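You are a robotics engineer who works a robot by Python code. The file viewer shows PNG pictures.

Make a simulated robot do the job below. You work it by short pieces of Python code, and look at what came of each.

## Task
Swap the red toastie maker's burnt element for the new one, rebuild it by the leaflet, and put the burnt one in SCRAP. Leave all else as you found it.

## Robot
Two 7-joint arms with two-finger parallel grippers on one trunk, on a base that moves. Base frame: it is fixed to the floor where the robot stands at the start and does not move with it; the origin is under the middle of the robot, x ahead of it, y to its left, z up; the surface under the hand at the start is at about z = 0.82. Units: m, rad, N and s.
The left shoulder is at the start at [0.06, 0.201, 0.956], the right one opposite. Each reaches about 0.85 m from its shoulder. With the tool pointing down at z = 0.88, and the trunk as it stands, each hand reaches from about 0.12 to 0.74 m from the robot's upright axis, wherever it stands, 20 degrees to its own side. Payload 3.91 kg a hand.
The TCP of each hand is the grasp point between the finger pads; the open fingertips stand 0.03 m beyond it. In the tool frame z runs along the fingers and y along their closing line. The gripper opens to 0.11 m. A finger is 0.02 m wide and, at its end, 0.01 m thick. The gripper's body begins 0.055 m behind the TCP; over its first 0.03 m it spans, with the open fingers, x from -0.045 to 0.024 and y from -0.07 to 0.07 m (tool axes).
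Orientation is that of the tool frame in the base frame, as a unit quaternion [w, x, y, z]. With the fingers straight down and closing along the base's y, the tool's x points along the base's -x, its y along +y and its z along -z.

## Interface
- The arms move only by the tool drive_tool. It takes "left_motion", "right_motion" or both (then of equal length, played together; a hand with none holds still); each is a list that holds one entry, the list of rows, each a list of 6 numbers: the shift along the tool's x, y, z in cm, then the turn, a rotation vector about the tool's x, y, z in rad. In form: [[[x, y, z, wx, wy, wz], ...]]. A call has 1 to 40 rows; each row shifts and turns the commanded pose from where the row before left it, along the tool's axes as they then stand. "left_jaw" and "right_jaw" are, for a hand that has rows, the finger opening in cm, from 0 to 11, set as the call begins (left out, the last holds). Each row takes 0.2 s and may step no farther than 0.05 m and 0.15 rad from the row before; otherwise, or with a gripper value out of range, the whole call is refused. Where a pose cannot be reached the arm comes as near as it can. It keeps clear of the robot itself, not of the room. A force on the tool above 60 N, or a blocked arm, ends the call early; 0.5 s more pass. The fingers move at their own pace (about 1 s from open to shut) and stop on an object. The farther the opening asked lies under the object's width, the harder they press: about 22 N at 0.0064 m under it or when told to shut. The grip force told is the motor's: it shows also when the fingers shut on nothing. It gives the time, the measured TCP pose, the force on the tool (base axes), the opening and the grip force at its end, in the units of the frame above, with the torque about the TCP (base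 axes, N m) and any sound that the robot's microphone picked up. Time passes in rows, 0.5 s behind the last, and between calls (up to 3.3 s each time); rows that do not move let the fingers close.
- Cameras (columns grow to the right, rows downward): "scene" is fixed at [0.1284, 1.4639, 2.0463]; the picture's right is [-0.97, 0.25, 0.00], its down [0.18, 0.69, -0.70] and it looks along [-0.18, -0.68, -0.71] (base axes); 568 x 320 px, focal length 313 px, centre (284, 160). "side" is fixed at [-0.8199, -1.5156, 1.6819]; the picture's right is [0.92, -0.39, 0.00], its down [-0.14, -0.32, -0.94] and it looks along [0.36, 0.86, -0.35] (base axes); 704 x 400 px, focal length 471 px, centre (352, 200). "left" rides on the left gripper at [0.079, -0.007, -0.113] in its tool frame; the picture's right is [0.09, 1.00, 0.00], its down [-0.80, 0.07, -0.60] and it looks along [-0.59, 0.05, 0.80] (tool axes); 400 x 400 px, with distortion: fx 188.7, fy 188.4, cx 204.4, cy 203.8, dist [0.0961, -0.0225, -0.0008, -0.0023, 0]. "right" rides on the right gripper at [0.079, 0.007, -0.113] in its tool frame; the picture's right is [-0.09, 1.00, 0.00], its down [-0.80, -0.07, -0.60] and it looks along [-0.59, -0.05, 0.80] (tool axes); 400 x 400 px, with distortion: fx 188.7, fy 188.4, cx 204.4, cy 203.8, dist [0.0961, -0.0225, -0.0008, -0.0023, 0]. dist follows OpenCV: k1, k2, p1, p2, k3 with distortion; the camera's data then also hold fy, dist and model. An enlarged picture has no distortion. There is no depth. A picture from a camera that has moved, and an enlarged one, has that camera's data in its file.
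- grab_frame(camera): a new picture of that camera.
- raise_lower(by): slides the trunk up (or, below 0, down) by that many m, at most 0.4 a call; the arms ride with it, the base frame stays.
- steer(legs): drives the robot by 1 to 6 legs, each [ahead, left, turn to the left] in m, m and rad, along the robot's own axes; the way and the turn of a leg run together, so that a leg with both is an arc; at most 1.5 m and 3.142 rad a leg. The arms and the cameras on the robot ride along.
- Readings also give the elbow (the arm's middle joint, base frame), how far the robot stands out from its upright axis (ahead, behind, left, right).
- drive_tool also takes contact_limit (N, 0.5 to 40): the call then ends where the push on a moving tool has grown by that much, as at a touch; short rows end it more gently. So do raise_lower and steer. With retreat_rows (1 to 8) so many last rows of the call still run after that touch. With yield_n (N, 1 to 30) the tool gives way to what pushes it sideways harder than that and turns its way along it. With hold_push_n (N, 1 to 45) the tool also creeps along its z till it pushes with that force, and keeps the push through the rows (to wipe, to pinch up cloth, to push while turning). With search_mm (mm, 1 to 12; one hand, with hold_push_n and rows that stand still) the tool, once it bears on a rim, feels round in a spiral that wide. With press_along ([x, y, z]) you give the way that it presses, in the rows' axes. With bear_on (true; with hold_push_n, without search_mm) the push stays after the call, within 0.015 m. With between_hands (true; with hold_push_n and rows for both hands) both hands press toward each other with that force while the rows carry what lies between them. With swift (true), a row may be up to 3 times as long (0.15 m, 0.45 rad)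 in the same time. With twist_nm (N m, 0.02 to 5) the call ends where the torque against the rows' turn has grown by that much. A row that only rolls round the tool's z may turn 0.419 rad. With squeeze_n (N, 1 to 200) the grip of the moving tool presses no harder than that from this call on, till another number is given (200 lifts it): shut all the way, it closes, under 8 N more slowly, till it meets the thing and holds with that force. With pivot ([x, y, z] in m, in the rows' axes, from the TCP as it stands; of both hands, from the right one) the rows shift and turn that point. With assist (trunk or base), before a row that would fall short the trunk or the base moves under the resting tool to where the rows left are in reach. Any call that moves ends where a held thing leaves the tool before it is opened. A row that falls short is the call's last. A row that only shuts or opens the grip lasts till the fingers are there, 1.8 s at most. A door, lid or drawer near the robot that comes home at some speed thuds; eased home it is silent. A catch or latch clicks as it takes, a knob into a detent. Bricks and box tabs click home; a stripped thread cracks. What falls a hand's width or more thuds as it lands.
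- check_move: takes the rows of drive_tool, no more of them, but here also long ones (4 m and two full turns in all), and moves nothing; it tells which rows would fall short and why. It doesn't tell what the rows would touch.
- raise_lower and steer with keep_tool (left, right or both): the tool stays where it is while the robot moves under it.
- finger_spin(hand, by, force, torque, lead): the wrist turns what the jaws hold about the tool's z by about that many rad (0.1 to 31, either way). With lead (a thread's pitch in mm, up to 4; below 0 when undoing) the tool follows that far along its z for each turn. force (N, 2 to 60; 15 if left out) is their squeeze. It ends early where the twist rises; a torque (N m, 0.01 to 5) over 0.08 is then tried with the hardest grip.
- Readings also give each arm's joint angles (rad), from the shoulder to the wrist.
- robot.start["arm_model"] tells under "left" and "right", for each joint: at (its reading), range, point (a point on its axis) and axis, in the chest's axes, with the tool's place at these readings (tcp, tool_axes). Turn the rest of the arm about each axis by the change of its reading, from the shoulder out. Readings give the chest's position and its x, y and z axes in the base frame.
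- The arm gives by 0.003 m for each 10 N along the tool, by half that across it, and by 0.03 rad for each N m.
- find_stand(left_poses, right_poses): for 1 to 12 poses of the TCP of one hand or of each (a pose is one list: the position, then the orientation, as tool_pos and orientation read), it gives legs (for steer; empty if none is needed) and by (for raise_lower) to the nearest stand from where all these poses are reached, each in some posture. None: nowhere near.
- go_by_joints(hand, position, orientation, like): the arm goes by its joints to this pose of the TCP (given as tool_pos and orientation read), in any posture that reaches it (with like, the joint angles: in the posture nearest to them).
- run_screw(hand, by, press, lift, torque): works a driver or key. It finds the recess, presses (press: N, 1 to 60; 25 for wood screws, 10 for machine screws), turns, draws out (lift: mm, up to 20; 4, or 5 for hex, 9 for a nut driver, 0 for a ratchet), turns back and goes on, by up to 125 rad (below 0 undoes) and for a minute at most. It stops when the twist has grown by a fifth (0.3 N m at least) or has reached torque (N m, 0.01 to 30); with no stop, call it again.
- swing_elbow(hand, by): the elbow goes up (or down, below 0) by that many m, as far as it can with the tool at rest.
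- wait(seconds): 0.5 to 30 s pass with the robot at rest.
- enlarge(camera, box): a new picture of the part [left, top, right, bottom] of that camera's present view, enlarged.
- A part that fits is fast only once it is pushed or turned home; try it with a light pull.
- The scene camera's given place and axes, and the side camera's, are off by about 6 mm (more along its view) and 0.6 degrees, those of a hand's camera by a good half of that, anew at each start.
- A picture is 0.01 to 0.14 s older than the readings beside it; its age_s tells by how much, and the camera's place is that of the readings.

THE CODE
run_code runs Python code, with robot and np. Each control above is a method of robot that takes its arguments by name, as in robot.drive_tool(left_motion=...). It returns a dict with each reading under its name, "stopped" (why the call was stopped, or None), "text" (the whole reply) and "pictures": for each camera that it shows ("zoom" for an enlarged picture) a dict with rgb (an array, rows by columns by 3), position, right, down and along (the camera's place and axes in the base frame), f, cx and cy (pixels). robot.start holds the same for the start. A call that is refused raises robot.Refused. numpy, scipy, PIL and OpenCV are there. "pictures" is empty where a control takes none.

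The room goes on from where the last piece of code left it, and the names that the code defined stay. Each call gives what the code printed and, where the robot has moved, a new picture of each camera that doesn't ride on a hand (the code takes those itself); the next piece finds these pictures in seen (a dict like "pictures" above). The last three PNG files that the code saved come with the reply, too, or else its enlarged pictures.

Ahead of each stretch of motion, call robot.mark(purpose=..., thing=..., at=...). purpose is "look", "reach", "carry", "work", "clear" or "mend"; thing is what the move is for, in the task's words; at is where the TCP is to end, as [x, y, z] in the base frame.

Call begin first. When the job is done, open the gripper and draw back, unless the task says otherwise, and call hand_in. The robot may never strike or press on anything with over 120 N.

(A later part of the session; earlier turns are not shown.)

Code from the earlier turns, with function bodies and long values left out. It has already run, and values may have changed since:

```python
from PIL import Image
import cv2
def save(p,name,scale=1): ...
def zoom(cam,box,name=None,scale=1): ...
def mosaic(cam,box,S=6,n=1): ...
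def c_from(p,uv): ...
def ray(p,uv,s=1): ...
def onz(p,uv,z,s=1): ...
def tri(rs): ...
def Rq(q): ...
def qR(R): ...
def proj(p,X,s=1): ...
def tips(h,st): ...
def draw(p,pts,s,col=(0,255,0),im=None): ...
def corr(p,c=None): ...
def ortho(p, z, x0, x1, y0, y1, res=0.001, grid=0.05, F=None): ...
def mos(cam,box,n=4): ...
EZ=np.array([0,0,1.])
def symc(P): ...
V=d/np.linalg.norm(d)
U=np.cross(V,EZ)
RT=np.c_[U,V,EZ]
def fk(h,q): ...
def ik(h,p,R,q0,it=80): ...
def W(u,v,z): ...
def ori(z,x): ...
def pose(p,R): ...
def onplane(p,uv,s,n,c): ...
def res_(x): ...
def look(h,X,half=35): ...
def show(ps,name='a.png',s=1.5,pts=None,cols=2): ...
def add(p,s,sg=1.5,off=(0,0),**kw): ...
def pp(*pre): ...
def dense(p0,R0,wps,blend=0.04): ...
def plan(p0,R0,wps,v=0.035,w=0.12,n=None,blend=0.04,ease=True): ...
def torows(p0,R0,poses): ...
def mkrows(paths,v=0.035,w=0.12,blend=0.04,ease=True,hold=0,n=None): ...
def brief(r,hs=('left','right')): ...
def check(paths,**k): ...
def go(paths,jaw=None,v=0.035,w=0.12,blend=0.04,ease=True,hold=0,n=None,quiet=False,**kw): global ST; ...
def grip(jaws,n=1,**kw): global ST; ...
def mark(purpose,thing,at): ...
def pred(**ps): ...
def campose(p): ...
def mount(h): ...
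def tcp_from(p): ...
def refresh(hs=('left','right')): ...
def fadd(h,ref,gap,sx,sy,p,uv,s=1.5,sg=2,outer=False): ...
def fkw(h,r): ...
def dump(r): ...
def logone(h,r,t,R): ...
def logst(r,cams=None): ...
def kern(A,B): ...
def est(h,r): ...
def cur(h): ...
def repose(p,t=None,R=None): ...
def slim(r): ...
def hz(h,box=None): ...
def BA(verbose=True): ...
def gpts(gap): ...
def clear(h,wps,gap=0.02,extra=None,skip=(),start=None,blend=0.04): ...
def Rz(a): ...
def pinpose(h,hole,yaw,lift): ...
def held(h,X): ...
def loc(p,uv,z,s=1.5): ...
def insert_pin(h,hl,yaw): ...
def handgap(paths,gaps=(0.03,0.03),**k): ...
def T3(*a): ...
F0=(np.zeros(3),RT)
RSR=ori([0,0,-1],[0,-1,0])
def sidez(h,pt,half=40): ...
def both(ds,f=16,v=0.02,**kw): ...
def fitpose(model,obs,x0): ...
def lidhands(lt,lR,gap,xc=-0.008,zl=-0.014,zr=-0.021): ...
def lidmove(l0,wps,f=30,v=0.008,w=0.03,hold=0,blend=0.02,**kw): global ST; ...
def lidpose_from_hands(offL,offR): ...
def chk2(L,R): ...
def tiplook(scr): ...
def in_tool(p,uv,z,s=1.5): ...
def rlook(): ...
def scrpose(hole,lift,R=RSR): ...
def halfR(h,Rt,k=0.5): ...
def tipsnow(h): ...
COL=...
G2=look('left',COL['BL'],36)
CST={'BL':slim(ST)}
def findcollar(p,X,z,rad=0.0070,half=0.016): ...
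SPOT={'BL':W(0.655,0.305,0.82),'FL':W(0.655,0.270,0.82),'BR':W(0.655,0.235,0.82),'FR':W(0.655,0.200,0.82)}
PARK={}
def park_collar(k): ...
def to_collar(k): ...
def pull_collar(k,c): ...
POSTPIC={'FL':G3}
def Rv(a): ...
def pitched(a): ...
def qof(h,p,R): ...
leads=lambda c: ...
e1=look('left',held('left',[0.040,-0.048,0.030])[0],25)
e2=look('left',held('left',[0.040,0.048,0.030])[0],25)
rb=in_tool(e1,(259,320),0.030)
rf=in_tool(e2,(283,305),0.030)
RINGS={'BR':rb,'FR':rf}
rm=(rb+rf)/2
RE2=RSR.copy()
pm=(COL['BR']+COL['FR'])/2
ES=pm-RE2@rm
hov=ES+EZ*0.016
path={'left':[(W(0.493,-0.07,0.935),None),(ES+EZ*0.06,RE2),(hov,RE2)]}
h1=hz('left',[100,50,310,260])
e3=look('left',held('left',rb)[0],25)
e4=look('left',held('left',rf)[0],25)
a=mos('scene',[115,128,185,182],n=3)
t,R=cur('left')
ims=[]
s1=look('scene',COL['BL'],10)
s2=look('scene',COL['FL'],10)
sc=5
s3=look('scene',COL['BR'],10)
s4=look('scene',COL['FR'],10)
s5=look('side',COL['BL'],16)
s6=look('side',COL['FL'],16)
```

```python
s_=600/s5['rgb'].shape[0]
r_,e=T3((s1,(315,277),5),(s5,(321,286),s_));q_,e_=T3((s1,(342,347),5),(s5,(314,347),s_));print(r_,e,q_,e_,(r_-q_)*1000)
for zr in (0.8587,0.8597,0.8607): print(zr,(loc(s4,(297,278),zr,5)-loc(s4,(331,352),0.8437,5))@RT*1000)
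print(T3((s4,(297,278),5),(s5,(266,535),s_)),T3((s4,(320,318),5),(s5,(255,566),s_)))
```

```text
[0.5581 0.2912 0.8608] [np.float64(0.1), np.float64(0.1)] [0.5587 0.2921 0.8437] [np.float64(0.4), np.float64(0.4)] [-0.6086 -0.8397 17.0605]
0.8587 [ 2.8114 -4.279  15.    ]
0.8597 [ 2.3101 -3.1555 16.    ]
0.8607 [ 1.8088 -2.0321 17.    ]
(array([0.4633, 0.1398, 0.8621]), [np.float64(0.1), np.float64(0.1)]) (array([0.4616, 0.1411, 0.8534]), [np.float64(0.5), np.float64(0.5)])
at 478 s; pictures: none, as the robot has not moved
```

```python
t,R=cur('left');pv=held('left',rm)[0]
Rn_=Rz(-0.45)@R
p1=pv+U*-0.0012+V*0.0007-Rn_@rm
print(p1@RT)
go({'left':[(p1-EZ*0.003,Rn_,0.001),(p1-EZ*0.018,Rn_)]},v=0.002,ease=False,contact_limit=4)
e3=look('left',held('left',rb)[0],25);e4=look('left',held('left',rf)[0],25)
show([e3,e4],'a.png',pts=False)
s1=look('scene',COL['BL'],10);s2=look('scene',COL['FL'],10)
show([s1,s2],'b.png',s=5,pts=False)
```

```text
[0.5092 0.1808 0.8887]
STOPPED: stopped in row 10 (left hand): the force on the tool changed by as much as was asked; the commanded pose now lies on the row's line, as far along as the tool got
  > left joints allow a turn about the tool's z of: [5.76, -2.269]
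  > stopped in row 10 (left hand): the force on the tool changed by as much as was asked; the commanded pose now lies on the row's line, as far along as the tool got
left t 480.3 uvz [0.5099 0.1787 0.8746] F [ 0.6  0.3 -2.2] M [-0.05 -0.03  0.  ] gap 0.0771 21.9 q [-0.87  0.86 -0.82  2.09  0.5   0.53  1.35]
   err mm [-0.3  0.2  2.4] mrad [0.1 0.6 2. ]
at 480 s; pictures: scene, side, a.png, b.png
```

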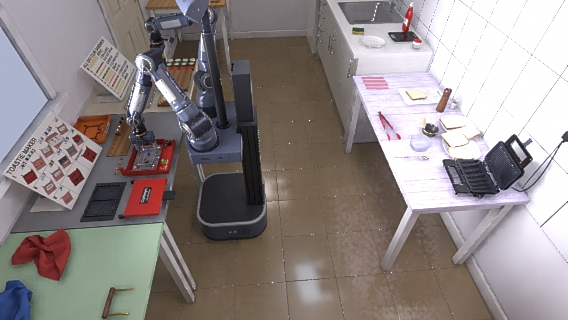

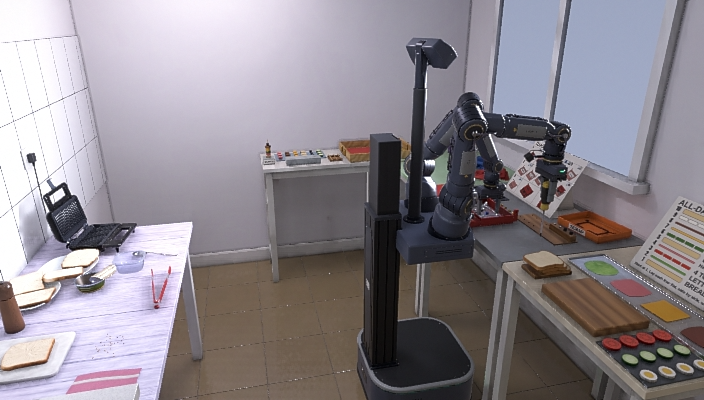

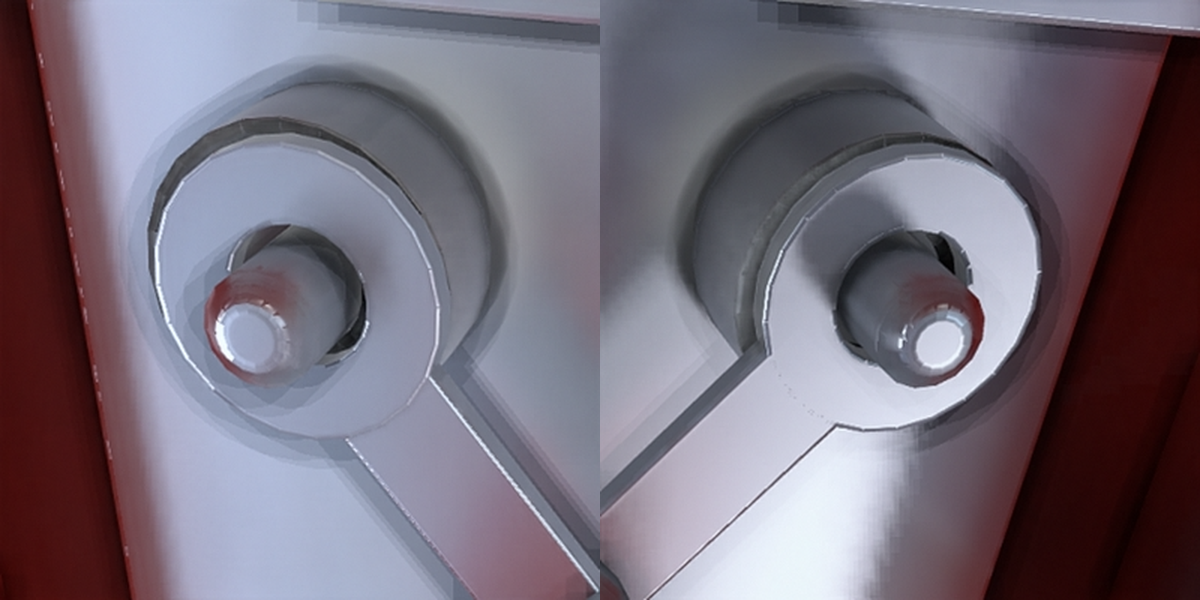

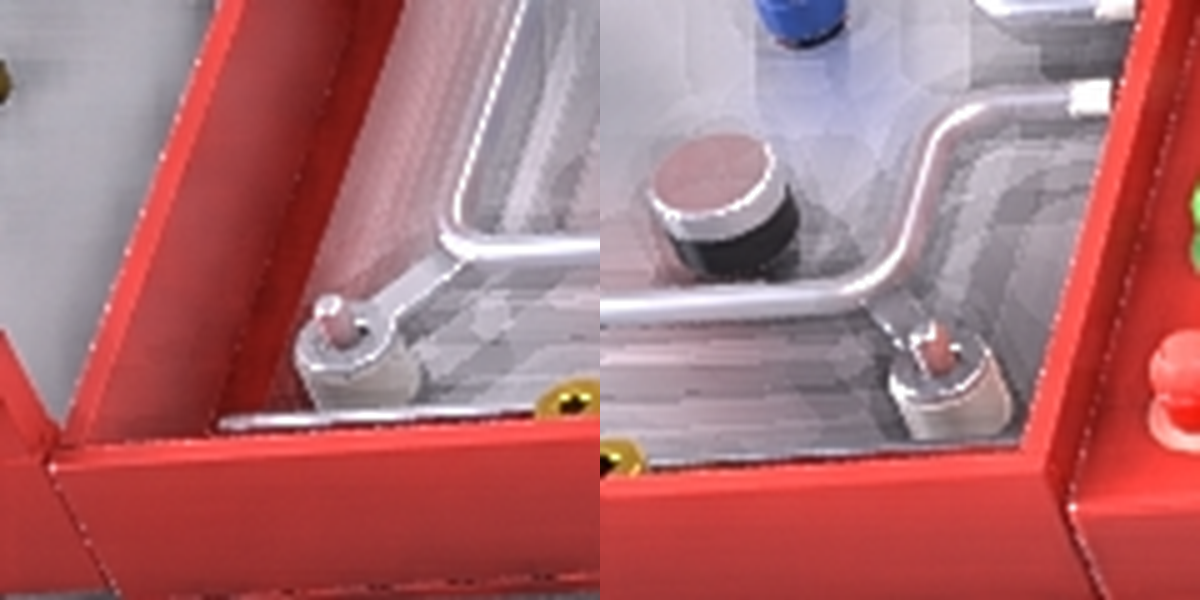

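```python
PT={'BR':loc(e3,(250,340),0.853),'FR':loc(e4,(340,345),0.853)}
for k in PT: print(k,PT[k]@RT)
t,R=cur('left')
mark('work','new element',t-EZ*0.002)
ST=robot.drive_tool(left_motion=[[[0,0,0.1,0,0,0]]*2+[[0]*6]*3]);brief(ST,['left'])
print(cur('left')[0]@RT,t@RT)
e3=look('left',held('left',rb)[0],25);e4=look('left',held('left',rf)[0],25)
show([e3,e4],'a.png',pts=False)
s1=look('scene',COL['BL'],10);s2=look('scene',COL['FL'],10)
show([s1,s2],'b.png',s=5,pts=False)
```

```text
BR [0.5588 0.1421 0.853 ]
FR [0.4624 0.1417 0.853 ]
  > left_mean force: [-0.94, -0.65, 4.2]
  > right_mean force: [-0.05, -0.08, -1.18]
  > left joints allow a turn about the tool's z of: [5.76, -2.269]
left t 481.4 uvz [0.5099 0.1782 0.8745] F [-1.2 -0.6  4.8] M [-0.02 -0.13  0.  ] gap 0.0771 21.7 q [-0.87  0.86 -0.82  2.09  0.5   0.52  1.35]
[0.5088 0.18   0.8732] [0.5089 0.1811 0.8731]
at 481 s; pictures: scene, side, a.png, b.png
```

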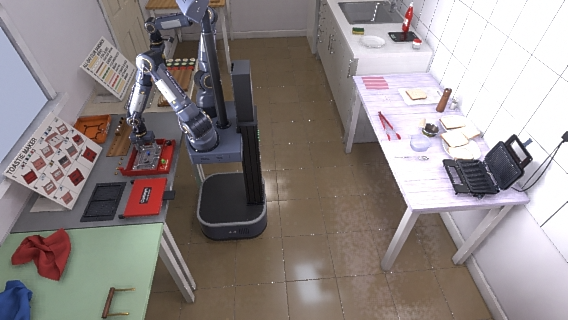

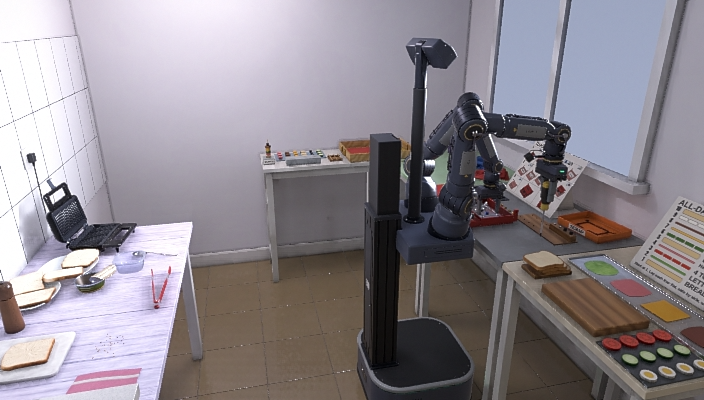

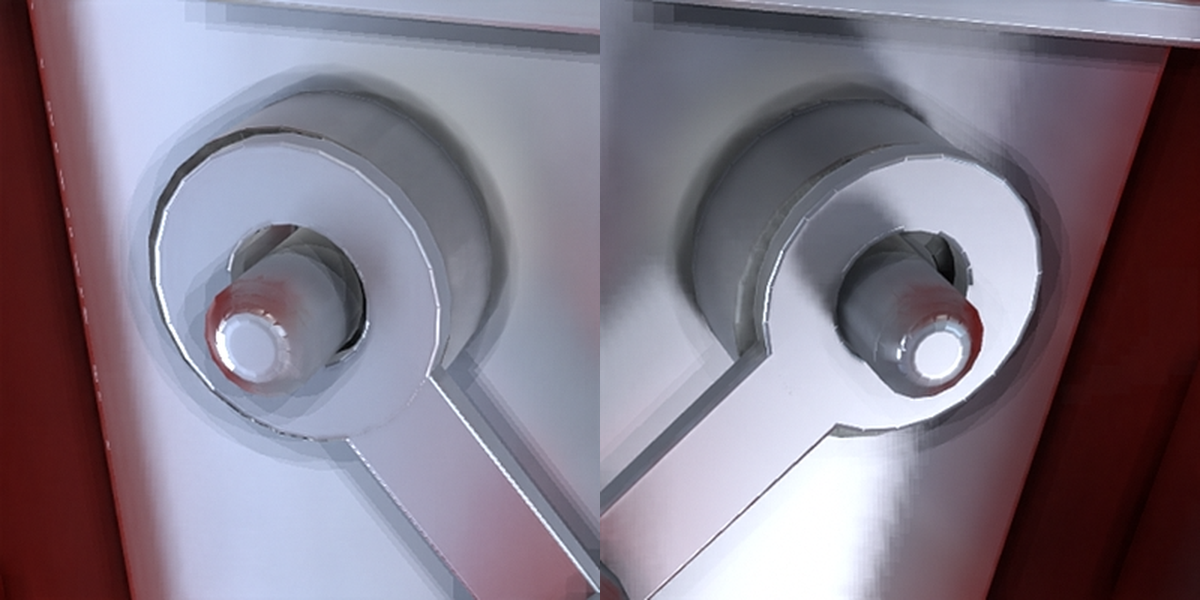

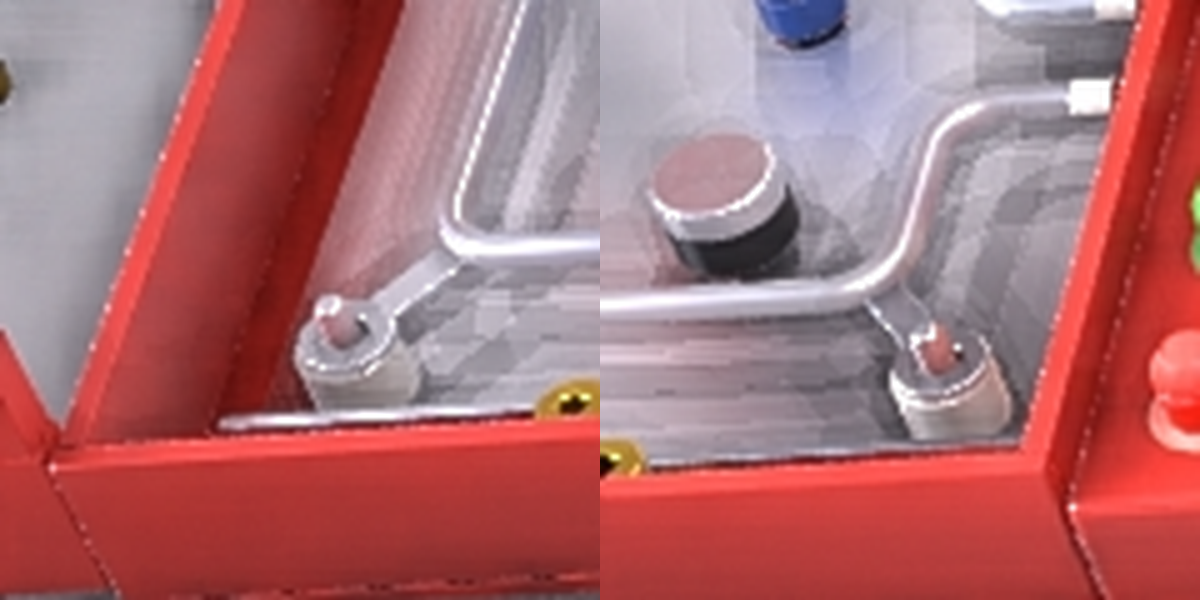

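```python
ELSEAT=ST
for k in PARK:
    a_,b_=est('left',PARK[k]);c_,d_=est('left',CST[k]);print(k,a_@RT,c_@RT,(COL[k]-c_)@d_)
t,R=cur('left')
mark('clear','new element',t+EZ*0.04)
ST=robot.drive_tool(left_motion=[[[0,0,-0.1,0,0,0]]*2],left_jaw=8.8);brief(ST,['left'])
go({'left':[(t+EZ*0.035,None)]},v=0.02,quiet=True)
pk=est('left',PARK['FR'])[0]
mark('reach','brass collar',pk)
go({'left':[(t+EZ*0.07+U*0.01,RSR),(pk+EZ*0.09,RSR),(pk+EZ*0.018,RSR)]},jaw=2.4,v=0.03)
p=look('left',SPOT['FR']+EZ*0.008,35)
c,r=findcollar(p,SPOT['FR']+EZ*0.008,0.828)
t,R=cur('left');print((c-t)@R)
show([p],'a.png',pts=False)
a=mos('scene',[115,128,185,182],n=3);show([a],'c.png',s=1.3,pts=False)
```

```text
BL [0.6548 0.3052 0.8523] [0.5584 0.2909 0.8781] [-0.0006 -0.0003  0.0244]
FL [0.6547 0.2715 0.8541] [0.4637 0.29   0.8802] [0.0012 0.002  0.0265]
BR [0.6555 0.2363 0.8518] [0.5595 0.1413 0.8775] [ 0.0009 -0.0005  0.0238]
FR [0.6555 0.2004 0.8507] [0.4628 0.1419 0.8764] [ 0.0007 -0.0004  0.0227]
  > left joints allow a turn about the tool's z of: [5.76, -2.269]
left t 482.9 uvz [0.509  0.1791 0.8736] F [0.7 0.2 0. ] M [ 0.01 -0.02 -0.03] gap 0.088 0.1 q [-0.87  0.86 -0.82  2.09  0.5   0.52  1.35]
  > left joints allow a turn about the tool's z of: [5.411, -2.094]
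left t 486.5 uvz [0.654  0.2009 0.8707] F [-0.4  0.   0.9] M [-0.04 -0.01  0.  ] gap 0.0237 0.0 q [-0.61  1.05 -0.8   1.54  0.47  0.82  1.35]
   err mm [-0.2  1.7  0.7] mrad [-4.2 -0.1 -4.1]
collar [0.6557 0.1999 0.0068] vs [0.655 0.2   0.828]
[ 0.002  -0.0003  0.0414]
at 487 s; pictures: scene, side, a.png, c.png
```

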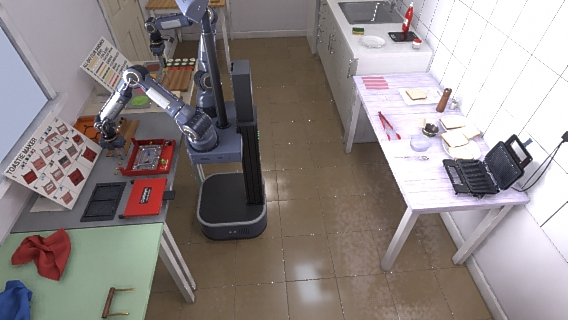

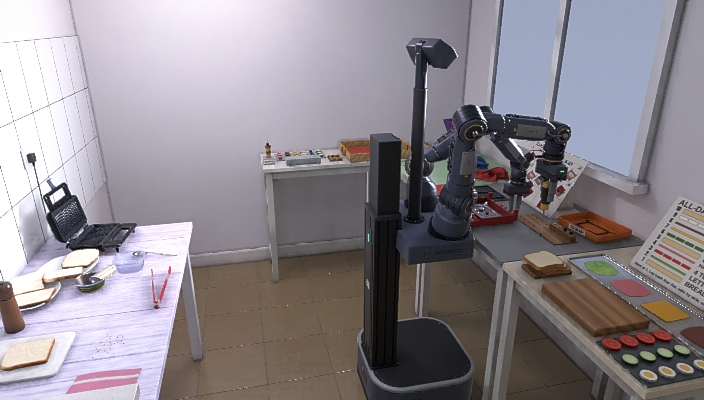

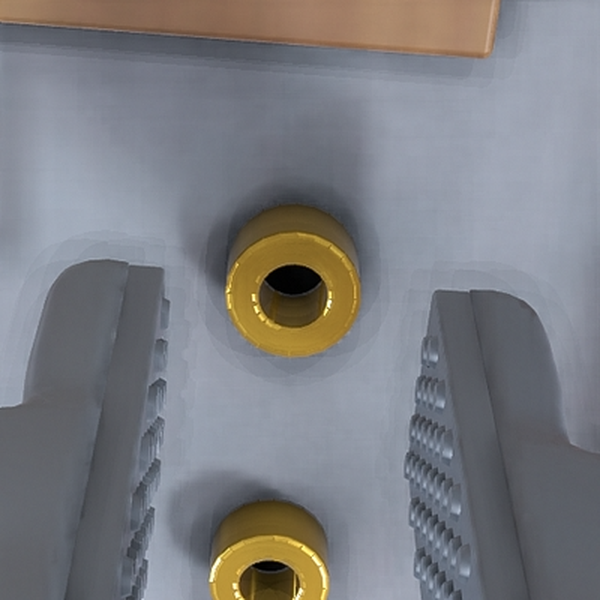

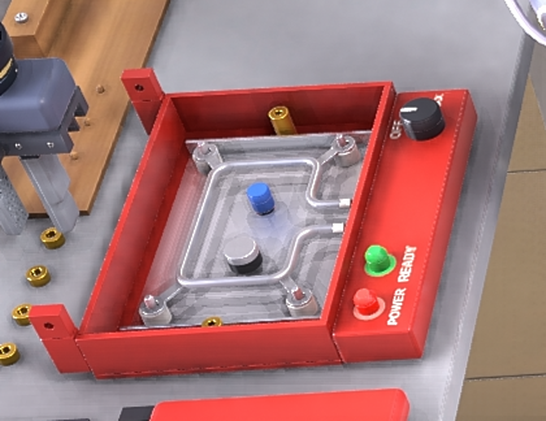

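```python
POST={'BR':W(0.5590,0.1415,0.853),'FR':W(0.4624,0.1415,0.853),'BL':W(0.5587,0.2916,0.853),'FL':W(0.4620,0.2905,0.853)}
def pickcollar(k,c):
    global ST
    g=c+EZ*0.024
    mark('reach','brass collar',g)
    go({'left':[(g,RSR)]},v=0.012)
    grip({'left':0.0})
    t,R=cur('left')
    p=look('left',c,35);c2,r=findcollar(p,c,0.828)
    off=(c2-t)@R;print('in tool',off)
    return p,off
def hovercollar(k,off):
    t,R=cur('left')
    seat=POST[k]+EZ*0.0007-RSR@off
    mark('carry','brass collar',seat)
    go({'left':[(np.r_[t[:2],0.94],RSR),(np.r_[seat[:2],0.94],RSR),(seat+EZ*0.028,RSR)]},v=0.03)
    return look('left',POST[k]+EZ*0.004,35)
p,OFF=pickcollar('FR',c)
show([p],'a.png',pts=False)
assert 0.011<ST['left_finger_gap']<0.015
q=hovercollar('FR',OFF)
show([p,q],'a.png',pts=False)
```

```text
> left joints allow a turn about the tool's z of: [5.411, -2.094]
left t 487.6 uvz [0.6549 0.1985 0.8515] F [ 0.2 -0.5  0.7] M [ 0.04  0.01 -0.02] gap 0.0237 0.1 q [-0.6   1.09 -0.79  1.54  0.48  0.79  1.36]
   err mm [-0.2  0.4 -0.4] mrad [5.3 4.1 5.9]
  > left_mean force: [-0.11, 0.01, 0.52]
  > right_mean force: [0.26, -0.14, -0.73]
  > left joints allow a turn about the tool's z of: [5.411, -2.094]
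left t 488.6 uvz [0.6545 0.1982 0.8519] F [0.7 0.2 2.5] M [-0.02  0.03  0.  ] gap 0.013 22.1 q [-0.6   1.1  -0.79  1.54  0.48  0.79  1.36]
collar [0.6554 0.1996 0.0066] vs [0.6557 0.1999 0.828 ]
in tool [ 0.0007 -0.0004  0.0234]
  > left joints allow a turn about the tool's z of: [5.934, -2.094]
left t 491.5 uvz [0.4597 0.1415 0.9038] F [-0.6  0.1 -0.1] M [-0.02 -0.01  0.03] gap 0.013 21.4 q [-1.12  0.78 -0.87  2.21  0.48  0.56  1.52]
   err mm [-1.8 -0.8 -1.9] mrad [-1.5 -1.4 -4.6]
at 492 s; pictures: scene, side, a.png
```

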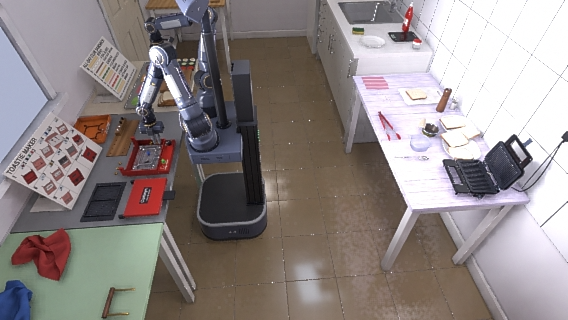

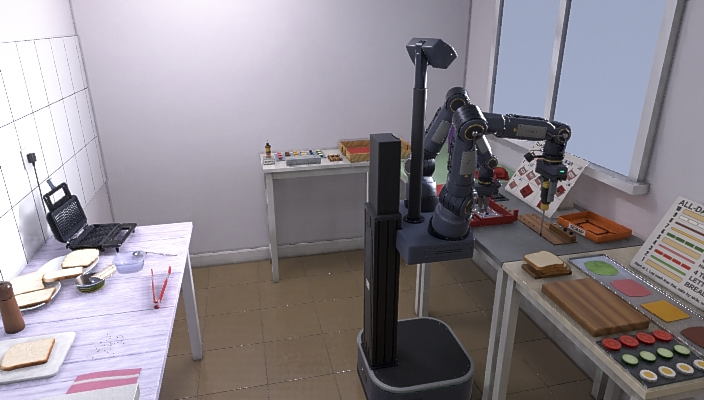

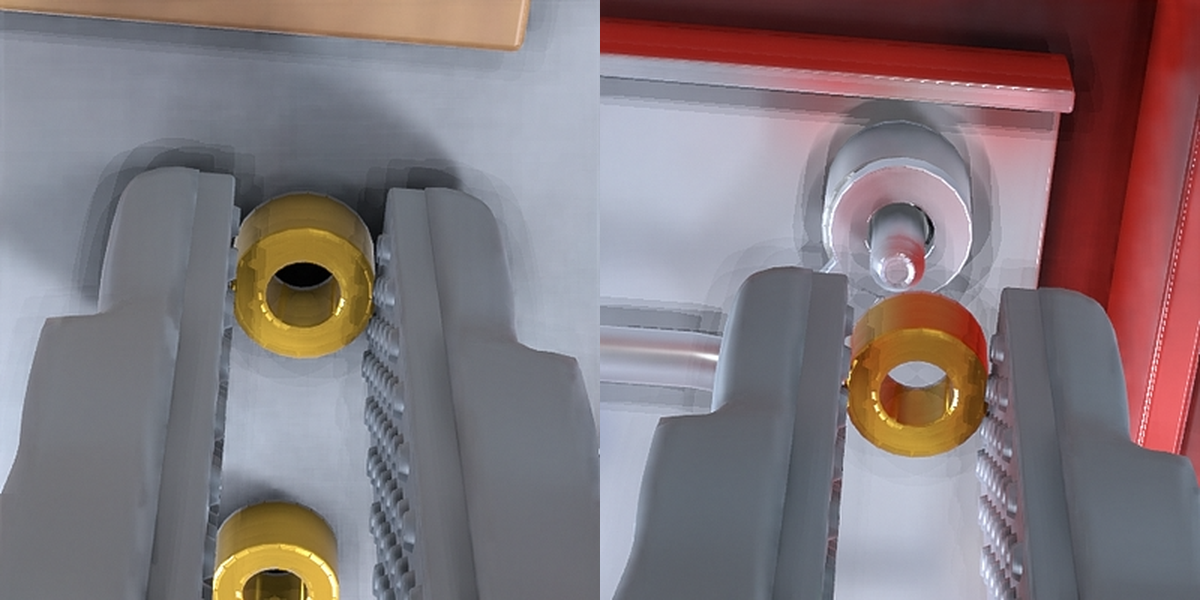

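```python
def setcollar(k,q,bore,tip,off):
    global ST
    o=in_tool(q,bore,off[2]);P_=loc(q,tip,0.853);print('off',o,'post',P_@RT,'vs',POST[k]@RT)
    seat=P_+EZ*0.0007-RSR@o
    go({'left':[(seat+EZ*0.013,RSR,0.002),(seat-EZ*0.004,RSR)]},v=0.004,ease=False,contact_limit=5)
    print('above seat',(cur('left')[0]-seat)@RT*1000)
    return look('left',held('left',o)[0],25),o
r1,OFF=setcollar('FR',q,(318,399),(297,268),OFF)
show([r1],'a.png',pts=False)
```

```text
off [ 0.0003 -0.0002  0.0234] post [0.4629 0.1401 0.853 ] vs [0.4624 0.1415 0.853 ]
STOPPED: stopped in row 7 (left hand): the force on the tool changed by as much as was asked; the commanded pose now lies on the row's line, as far along as the tool got
  > left joints allow a turn about the tool's z of: [5.934, -2.094]
  > stopped in row 7 (left hand): the force on the tool changed by as much as was asked; the commanded pose now lies on the row's line, as far along as the tool got
left t 493.4 uvz [0.4634 0.1402 0.8866] F [0.8 0.1 1. ] M [-0.03  0.    0.02] gap 0.013 21.6 q [-1.06  0.83 -0.81  2.2   0.52  0.5   1.49]
   err mm [ 1.5 -0.1 12.4] mrad [-1.4 -2.9 -5.1]
above seat [ 1.4775 -0.0549  8.3884]
at 493 s; pictures: scene, side, a.png
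```

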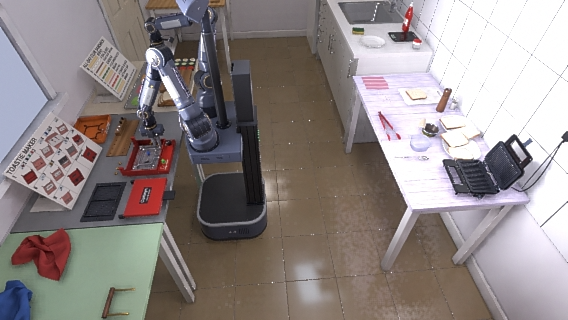

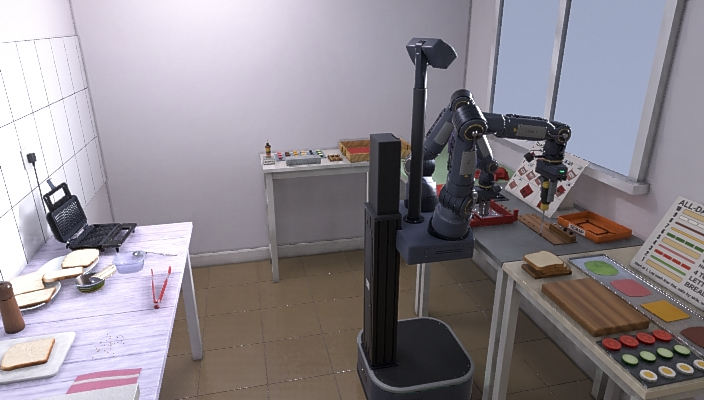

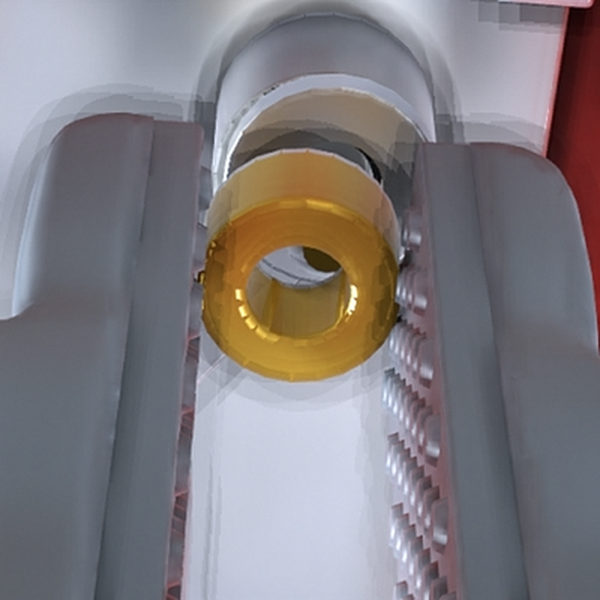

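```python
t,R=cur('left')
print(in_tool(r1,(322,255),0.0234+0.0085),OFF)
d=in_tool(r1,(322,255),0.0234+0.0085)-OFF;d[2]=0
tg=t+R@d
go({'left':[(tg,None,0.0005),(tg-EZ*0.012,None)]},v=0.0015,ease=False,contact_limit=5)
r1=look('left',held('left',OFF)[0],25)
show([r1],'a.png',pts=False)
```

```text
[-0.0009  0.0014  0.0319] [ 0.0003 -0.0002  0.0234]
STOPPED: stopped in row 10 (left hand): the force on the tool changed by as much as was asked; the commanded pose now lies on the row's line, as far along as the tool got
  > left joints allow a turn about the tool's z of: [5.934, -2.094]
  > stopped in row 10 (left hand): the force on the tool changed by as much as was asked; the commanded pose now lies on the row's line, as far along as the tool got
left t 495.8 uvz [0.4622 0.1415 0.8788] F [-0.9 -0.6 -0.1] M [0.01 0.02 0.03] gap 0.013 22.0 q [-1.03  0.84 -0.78  2.21  0.53  0.47  1.47]
   err mm [0.  0.5 4. ] mrad
at 496 s; pictures: scene, side, a.png
```

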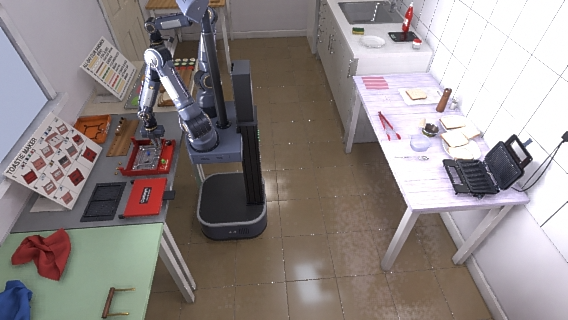

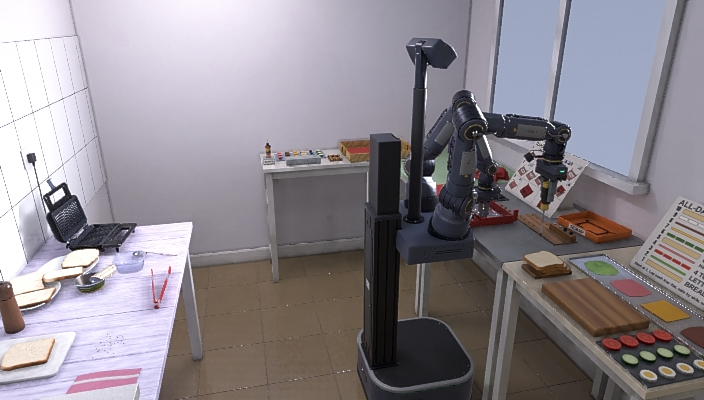

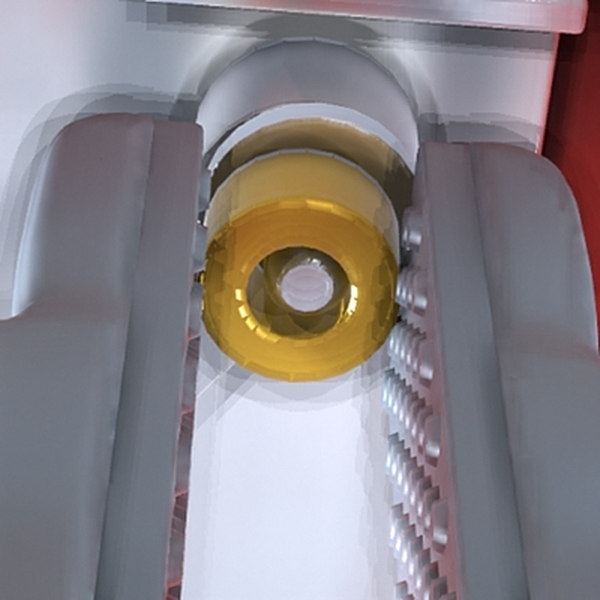

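```python
t,R=cur('left');print(t@RT)
mark('work','brass collar',t-EZ*0.001)
ST=robot.drive_tool(left_motion=[[[0,0,0.15,0,0,0]]*3+[[0]*6]*3]);brief(ST,['left'])
print(cur('left')[0]@RT)
r2=look('left',held('left',OFF)[0],25)
show([r1,r2],'a.png',pts=False)
print(type(POSTPIC), POSTPIC.keys() if isinstance(POSTPIC,dict) else None)
```

```text
[0.4626 0.142  0.8774]
  > left_mean force: [-0.61, 0.3, 12.46]
  > right_mean force: [0.05, 0.03, -0.66]
  > left joints allow a turn about the tool's z of: [5.934, -2.094]
left t 497.1 uvz [0.4627 0.1419 0.8774] F [-0.8  0.1 12.1] M [-0.02  0.03  0.02] gap 0.013 22.3 q [-1.02  0.84 -0.78  2.21  0.54  0.46  1.47]
[0.4638 0.1404 0.8769]
<class 'dict'> dict_keys(['FL', 'BR', 'FR'])
at 497 s; pictures: scene, side, a.png
```

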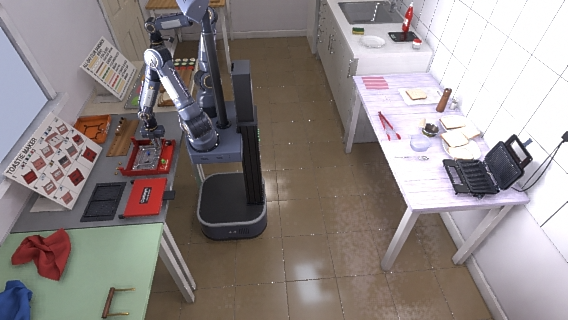

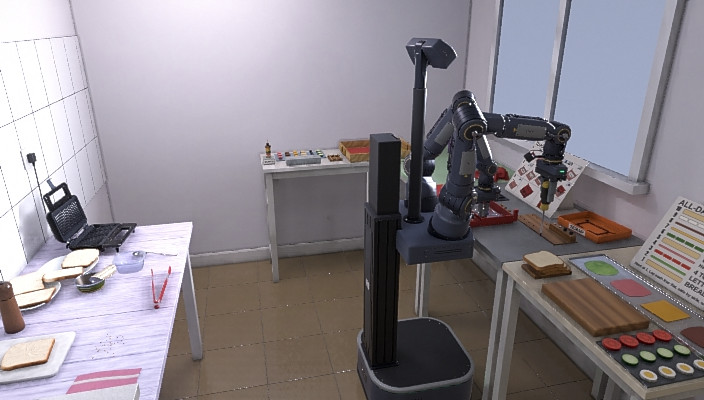

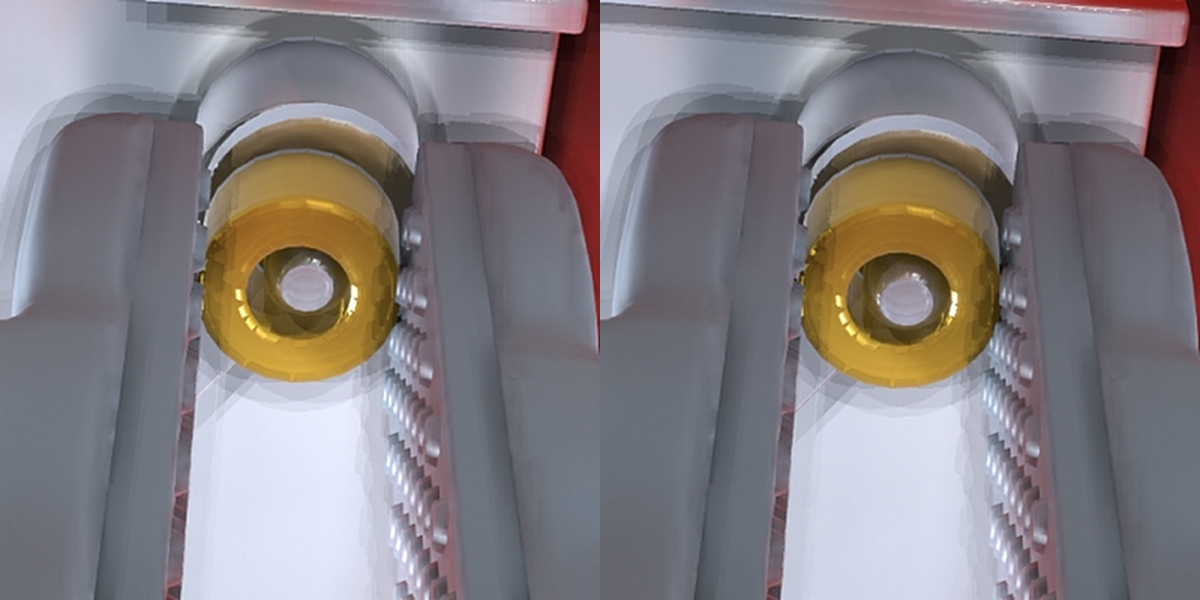

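```python
ST=robot.drive_tool(left_motion=[[[0,0,-0.2,0,0,0]]*2+[[0,0,-0.08,0,0,0]]+[[0]*6]*3]);brief(ST,['left'])
print(cur('left')[0]@RT)
r3=look('left',held('left',OFF)[0],25)
show([r2,r3],'a.png',pts=False)
show([POSTPIC['FR'],POSTPIC['BR']],'b.png',pts=False)
```

```text
> left_mean force: [-0.43, 0.05, -0.26]
  > right_mean force: [0.0, 0.23, -0.75]
  > left joints allow a turn about the tool's z of: [5.934, -2.094]
left t 498.4 uvz [0.4629 0.1408 0.879 ] F [ 0.  -0.2  0.1] M [0.   0.04 0.03] gap 0.013 21.9 q [-1.03  0.84 -0.78  2.21  0.53  0.47  1.47]
[0.4618 0.1406 0.8782]
at 498 s; pictures: scene, side, a.png, b.png
```

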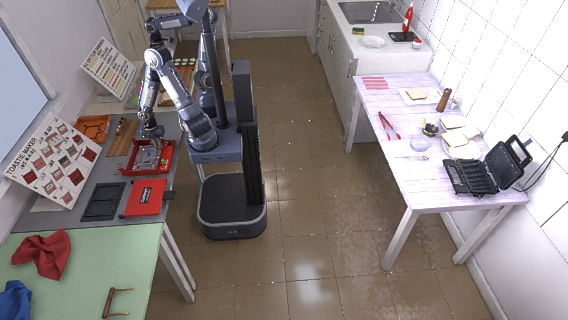

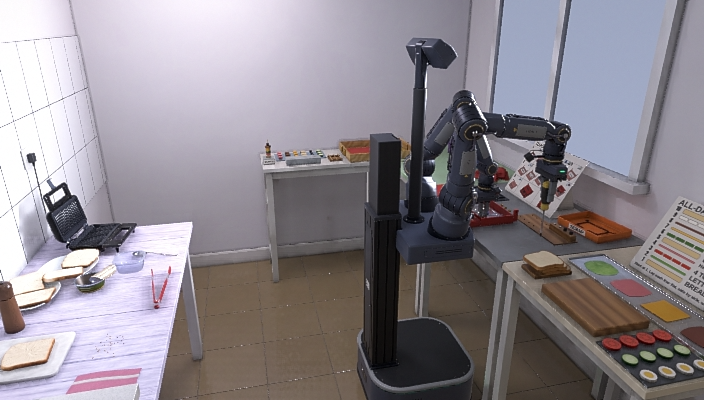

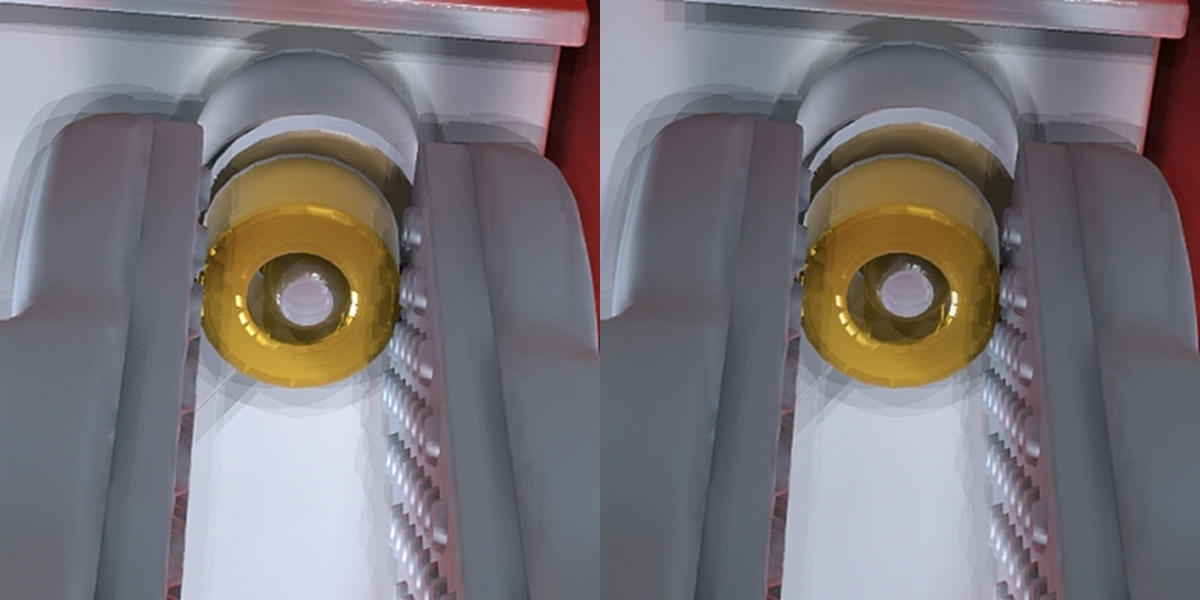

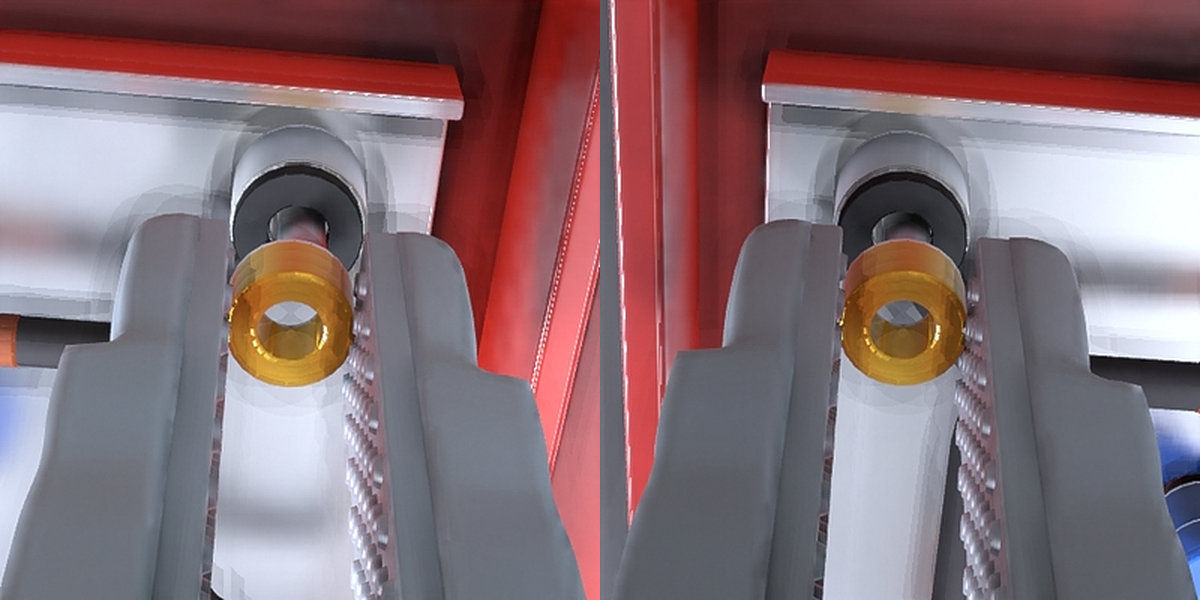

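```python
def pics():
    out=[]
    for k,v in list(globals().items()):
        if isinstance(v,dict) and 'rgb' in v and 'st' in v: out.append((v['st'].get('t'),k,v['cam'],(est(v['cam'],v['st'])[0]@RT).round(3),round(v['f'])))
    return sorted(out,key=lambda x:x[0] or 0)
for x in pics(): print(x)
for k in CST: print(k,CST[k]['t'],CST[k].get('left_ft_force'))
for k in POSTPIC: print(k,POSTPIC[k]['st'].get('t'),POSTPIC[k]['st'].get('left_ft_force'))
```

```text
(0.0, 'zr1', 'right', array([0.378, 0.003, 1.062]), 640)
(0.0, 'zr2', 'right', array([0.378, 0.003, 1.062]), 453)
(0.0, 'zl1', 'left', array([0.403, 0.435, 1.006]), 397)
(None, 'pr', 'right', array([ 0.502, -0.01 ,  1.063]), 189)
(None, 'pl', 'left', array([0.602, 0.411, 1.006]), 189)
(None, 'A1', 'left', array([0.602, 0.411, 1.006]), 1176)
(None, 'A2', 'left', array([0.602, 0.411, 1.006]), 737)
(None, 'A3', 'left', array([0.602, 0.411, 1.006]), 1098)
(None, 'A4', 'left', array([0.602, 0.411, 1.006]), 553)
(None, 'B1', 'right', array([ 0.502, -0.01 ,  1.063]), 566)
(None, 'B2', 'right', array([ 0.502, -0.01 ,  1.063]), 982)
(None, 'B3', 'right', array([ 0.502, -0.01 ,  1.063]), 1055)
(None, 'B4', 'right', array([ 0.502, -0.01 ,  1.063]), 1055)
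(26.4, 'C3', 'left', array([ 0.712, -0.077,  0.882]), 1052)
(34.6, 'Lid0', 'left', array([0.421, 0.215, 0.907]), 368)
(37.0, 'Lid1', 'left', array([0.425, 0.215, 0.944]), 368)
(48.7, 'K1', 'left', array([0.506, 0.334, 0.902]), 1014)
(48.7, 'K2', 'right', array([0.506, 0.097, 0.902]), 1014)
(50.9, 'K3', 'left', array([0.506, 0.335, 0.945]), 697)
(50.9, 'K4', 'right', array([0.506, 0.097, 0.945]), 698)
(75.6, 'S1', 'right', array([0.445, 0.373, 0.865]), 1188)
(78.8, 'C1', 'left', array([0.444, 0.613, 0.988]), 189)
(78.8, 'C2', 'right', array([0.445, 0.369, 0.985]), 189)
(78.8, 'D1', 'left', array([0.444, 0.613, 0.988]), 857)
(78.8, 'D2', 'right', array([0.445, 0.369, 0.985]), 858)
(78.8, 'S2', 'right', array([0.445, 0.369, 0.985]), 1178)
(78.8, 'S3', 'right', array([0.445, 0.369, 0.985]), 1190)
(82.7, 'R1', 'right', array([0.519, 0.169, 1.151]), 364)
(82.7, 'D3', 'left', array([0.607, 0.489, 0.897]), 327)
(84.0, 'D4', 'left', array([0.607, 0.488, 0.854]), 327)
(85.3, 'D5', 'left', array([0.607, 0.488, 0.854]), 327)
(93.3, 'H1', 'left', array([0.522, 0.268, 1.068]), 327)
(93.3, 'H2', 'right', array([0.523, 0.236, 1.073]), 407)
(239.0, 'E1', 'left', array([0.519, 0.55 , 1.018]), 1175)
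(239.0, 'F1', 'left', array([0.519, 0.55 , 1.018]), 1195)
(248.5, 'G3L', 'left', array([0.51 , 0.319, 0.913]), 1053)
(361.0, 'E2', 'right', array([0.51 , 0.113, 1.036]), 1153)
(376.5, 'G3R', 'left', array([0.51 , 0.113, 0.914]), 1053)
(379.3, 'G4', 'left', array([ 0.727, -0.011,  0.897]), 1053)
(380.8, 'G5', 'left', array([ 0.725, -0.012,  0.883]), 1053)
(386.2, 'P1', 'left', array([0.512, 0.214, 0.913]), 282)
(386.2, 'P2', 'left', array([0.512, 0.214, 0.913]), 760)
(388.7, 'P3', 'left', array([0.509, 0.214, 0.89 ]), 282)
(391.3, 'P4', 'left', array([0.508, 0.217, 0.931]), 282)
(391.3, 'P4ref', 'left', array([0.508, 0.217, 0.931]), 282)
(397.1, 'P5', 'left', array([0.658, 0.484, 0.856]), 282)
(404.6, 'G2', 'left', array([0.558, 0.291, 0.878]), 1053)
(436.7, 'G1', 'left', array([0.461, 0.139, 0.902]), 843)
(440.8, 'G3', 'left', array([0.464, 0.142, 0.893]), 947)
(451.6, 'L1', 'left', array([0.45 , 0.215, 0.9  ]), 248)
(451.6, 'L2', 'left', array([0.45 , 0.215, 0.9  ]), 760)
(454.5, 'L3', 'left', array([0.45 , 0.216, 0.87 ]), 248)
(462.7, 'L4', 'left', array([ 0.829, -0.045,  0.867]), 248)
(470.0, 'N1', 'left', array([ 0.486, -0.09 ,  0.874]), 264)
(470.0, 'N2', 'left', array([ 0.486, -0.09 ,  0.874]), 408)
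(472.8, 'N3', 'left', array([ 0.487, -0.092,  0.852]), 371)
(474.4, 'b', 'left', array([ 0.488, -0.093,  0.883]), 371)
(474.4, 'e1', 'left', array([ 0.488, -0.093,  0.883]), 1552)
(474.4, 'e2', 'left', array([ 0.488, -0.093,  0.883]), 1546)
(474.4, 'N4', 'left', array([ 0.488, -0.093,  0.883]), 371)
(477.5, 'h1', 'left', array([0.51 , 0.18 , 0.889]), 371)
(481.4, 'e3', 'left', array([0.509, 0.18 , 0.874]), 1552)
(481.4, 'e4', 'left', array([0.509, 0.18 , 0.874]), 1546)
(488.6, 'p', 'left', array([0.655, 0.2  , 0.851]), 1083)
(491.5, 'q', 'left', array([0.46 , 0.141, 0.903]), 1082)
(495.8, 'r1', 'left', array([0.463, 0.142, 0.877]), 1513)
(497.1, 'r2', 'left', array([0.464, 0.14 , 0.877]), 1513)
(498.4, 'r3', 'left', array([0.462, 0.141, 0.878]), 1513)
BL 404.6 [-2.9, -0.7, 0.7]
FL 416.1 [-0.9, -1.3, 1.9]
BR 427.3 [0.0, -0.2, 0.3]
FR 439.2 [-1.0, 0.8, -0.3]
FL 417.6 [0.1, 0.6, -0.3]
BR 428.9 [-1.7, 1.4, -0.1]
FR 440.8 [-0.5, -0.2, -0.6]
at 498 s; pictures: none, as the robot has not moved
```

```python
ims=[]
for p_ in (G2,r2,r3):
    t_,R_=est('left',p_['st'])
    cc,rr=findcollar(p_,t_+R_@np.array([0,0,0.0235]),0.8537)
    c_=cc@RT
    im=ortho(p_,0.8537,c_[0]-0.015,c_[0]+0.015,c_[1]-0.02,c_[1]+0.01,res=0.00006,grid=0,F=F0);ims.append(im[:500,:500])
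Image.fromarray(np.hstack(ims)).save('a.png')
```

```text
collar [0.5588 0.292  0.0067] vs [0.5583 0.2909 0.8546]
collar [0.4642 0.1403 0.0066] vs [0.464  0.1404 0.8534]
collar [0.4621 0.1413 0.0066] vs [0.4618 0.1406 0.8547]
at 498 s; pictures: a.png
```

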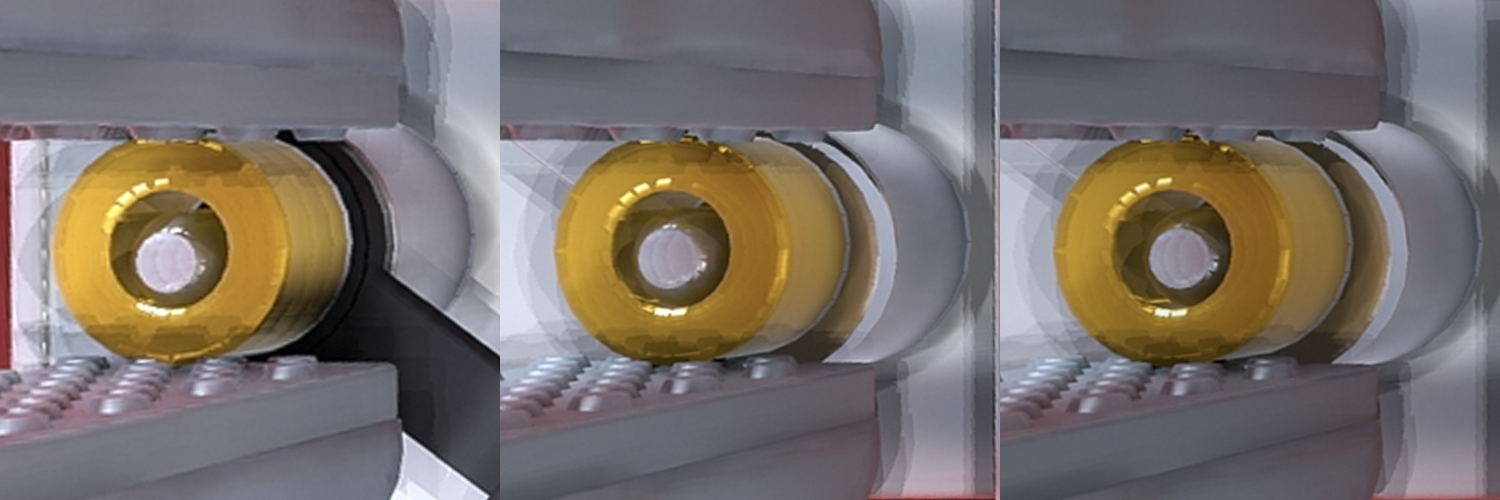

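```python
def releasecollar(dz=0.0):
    global ST
    t,R=cur('left');mark('clear','brass collar',t+EZ*0.03)
    ST=robot.drive_tool(left_motion=[[[0,0,dz*100,0,0,0],[0]*6]],left_jaw=2.2)
def tocollar(k):
    t,R=cur('left')
    pk=SPOT[k]+EZ*0.032
    mark('reach','brass collar',pk)
    go({'left':[(np.r_[t[:2],0.94],RSR),(np.r_[pk[:2],0.94],RSR),(pk+EZ*0.018,RSR)]},v=0.03)
    p=look('left',SPOT[k]+EZ*0.008,35)
    c,r=findcollar(p,SPOT[k]+EZ*0.008,0.828)
    return p,c
def hovercollar(k,off):
    t,R=cur('left')
    seat=POST[k]+EZ*0.0007-RSR@off
    mark('carry','brass collar',seat)
    go({'left':[(np.r_[t[:2],0.94],RSR),(np.r_[seat[:2],0.94],RSR,0.03),(seat+EZ*0.017,RSR)]},v=0.03)
    return look('left',POST[k]+EZ*0.004,25)
ST=robot.drive_tool(left_motion=[[[0,0,0.15,0,0,0]]]);brief(ST,['left'])
releasecollar()
r4=look('left',held('left',OFF)[0],25)
p,c=tocollar('BR')
show([r4,p],'a.png',pts=False)
a=mos('scene',[115,128,185,182],n=3);show([a],'c.png',s=1.3,pts=False)
```

```text
> left joints allow a turn about the tool's z of: [5.934, -2.094]
left t 498.8 uvz [0.4629 0.1408 0.8788] F [-1.  -0.2  0.1] M [-0.07  0.03 -0.03] gap 0.013 21.6 q [-1.03  0.84 -0.78  2.21  0.53  0.47  1.47]
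  > left joints allow a turn about the tool's z of: [5.236, -2.094]
left t 503.1 uvz [0.6535 0.2352 0.8694] F [-0.1 -0.   0. ] M [-0.02 -0.    0.  ] gap 0.0221 0.0 q [-0.54  1.02 -0.8   1.56  0.44  0.8   1.29]
   err mm [-0.6  0.6 -0.9] mrad [-3.2  0.3 -5.4]
collar [0.6548 0.2359 0.0068] vs [0.655 0.235 0.828]
at 503 s; pictures: scene, side, a.png, c.png
```

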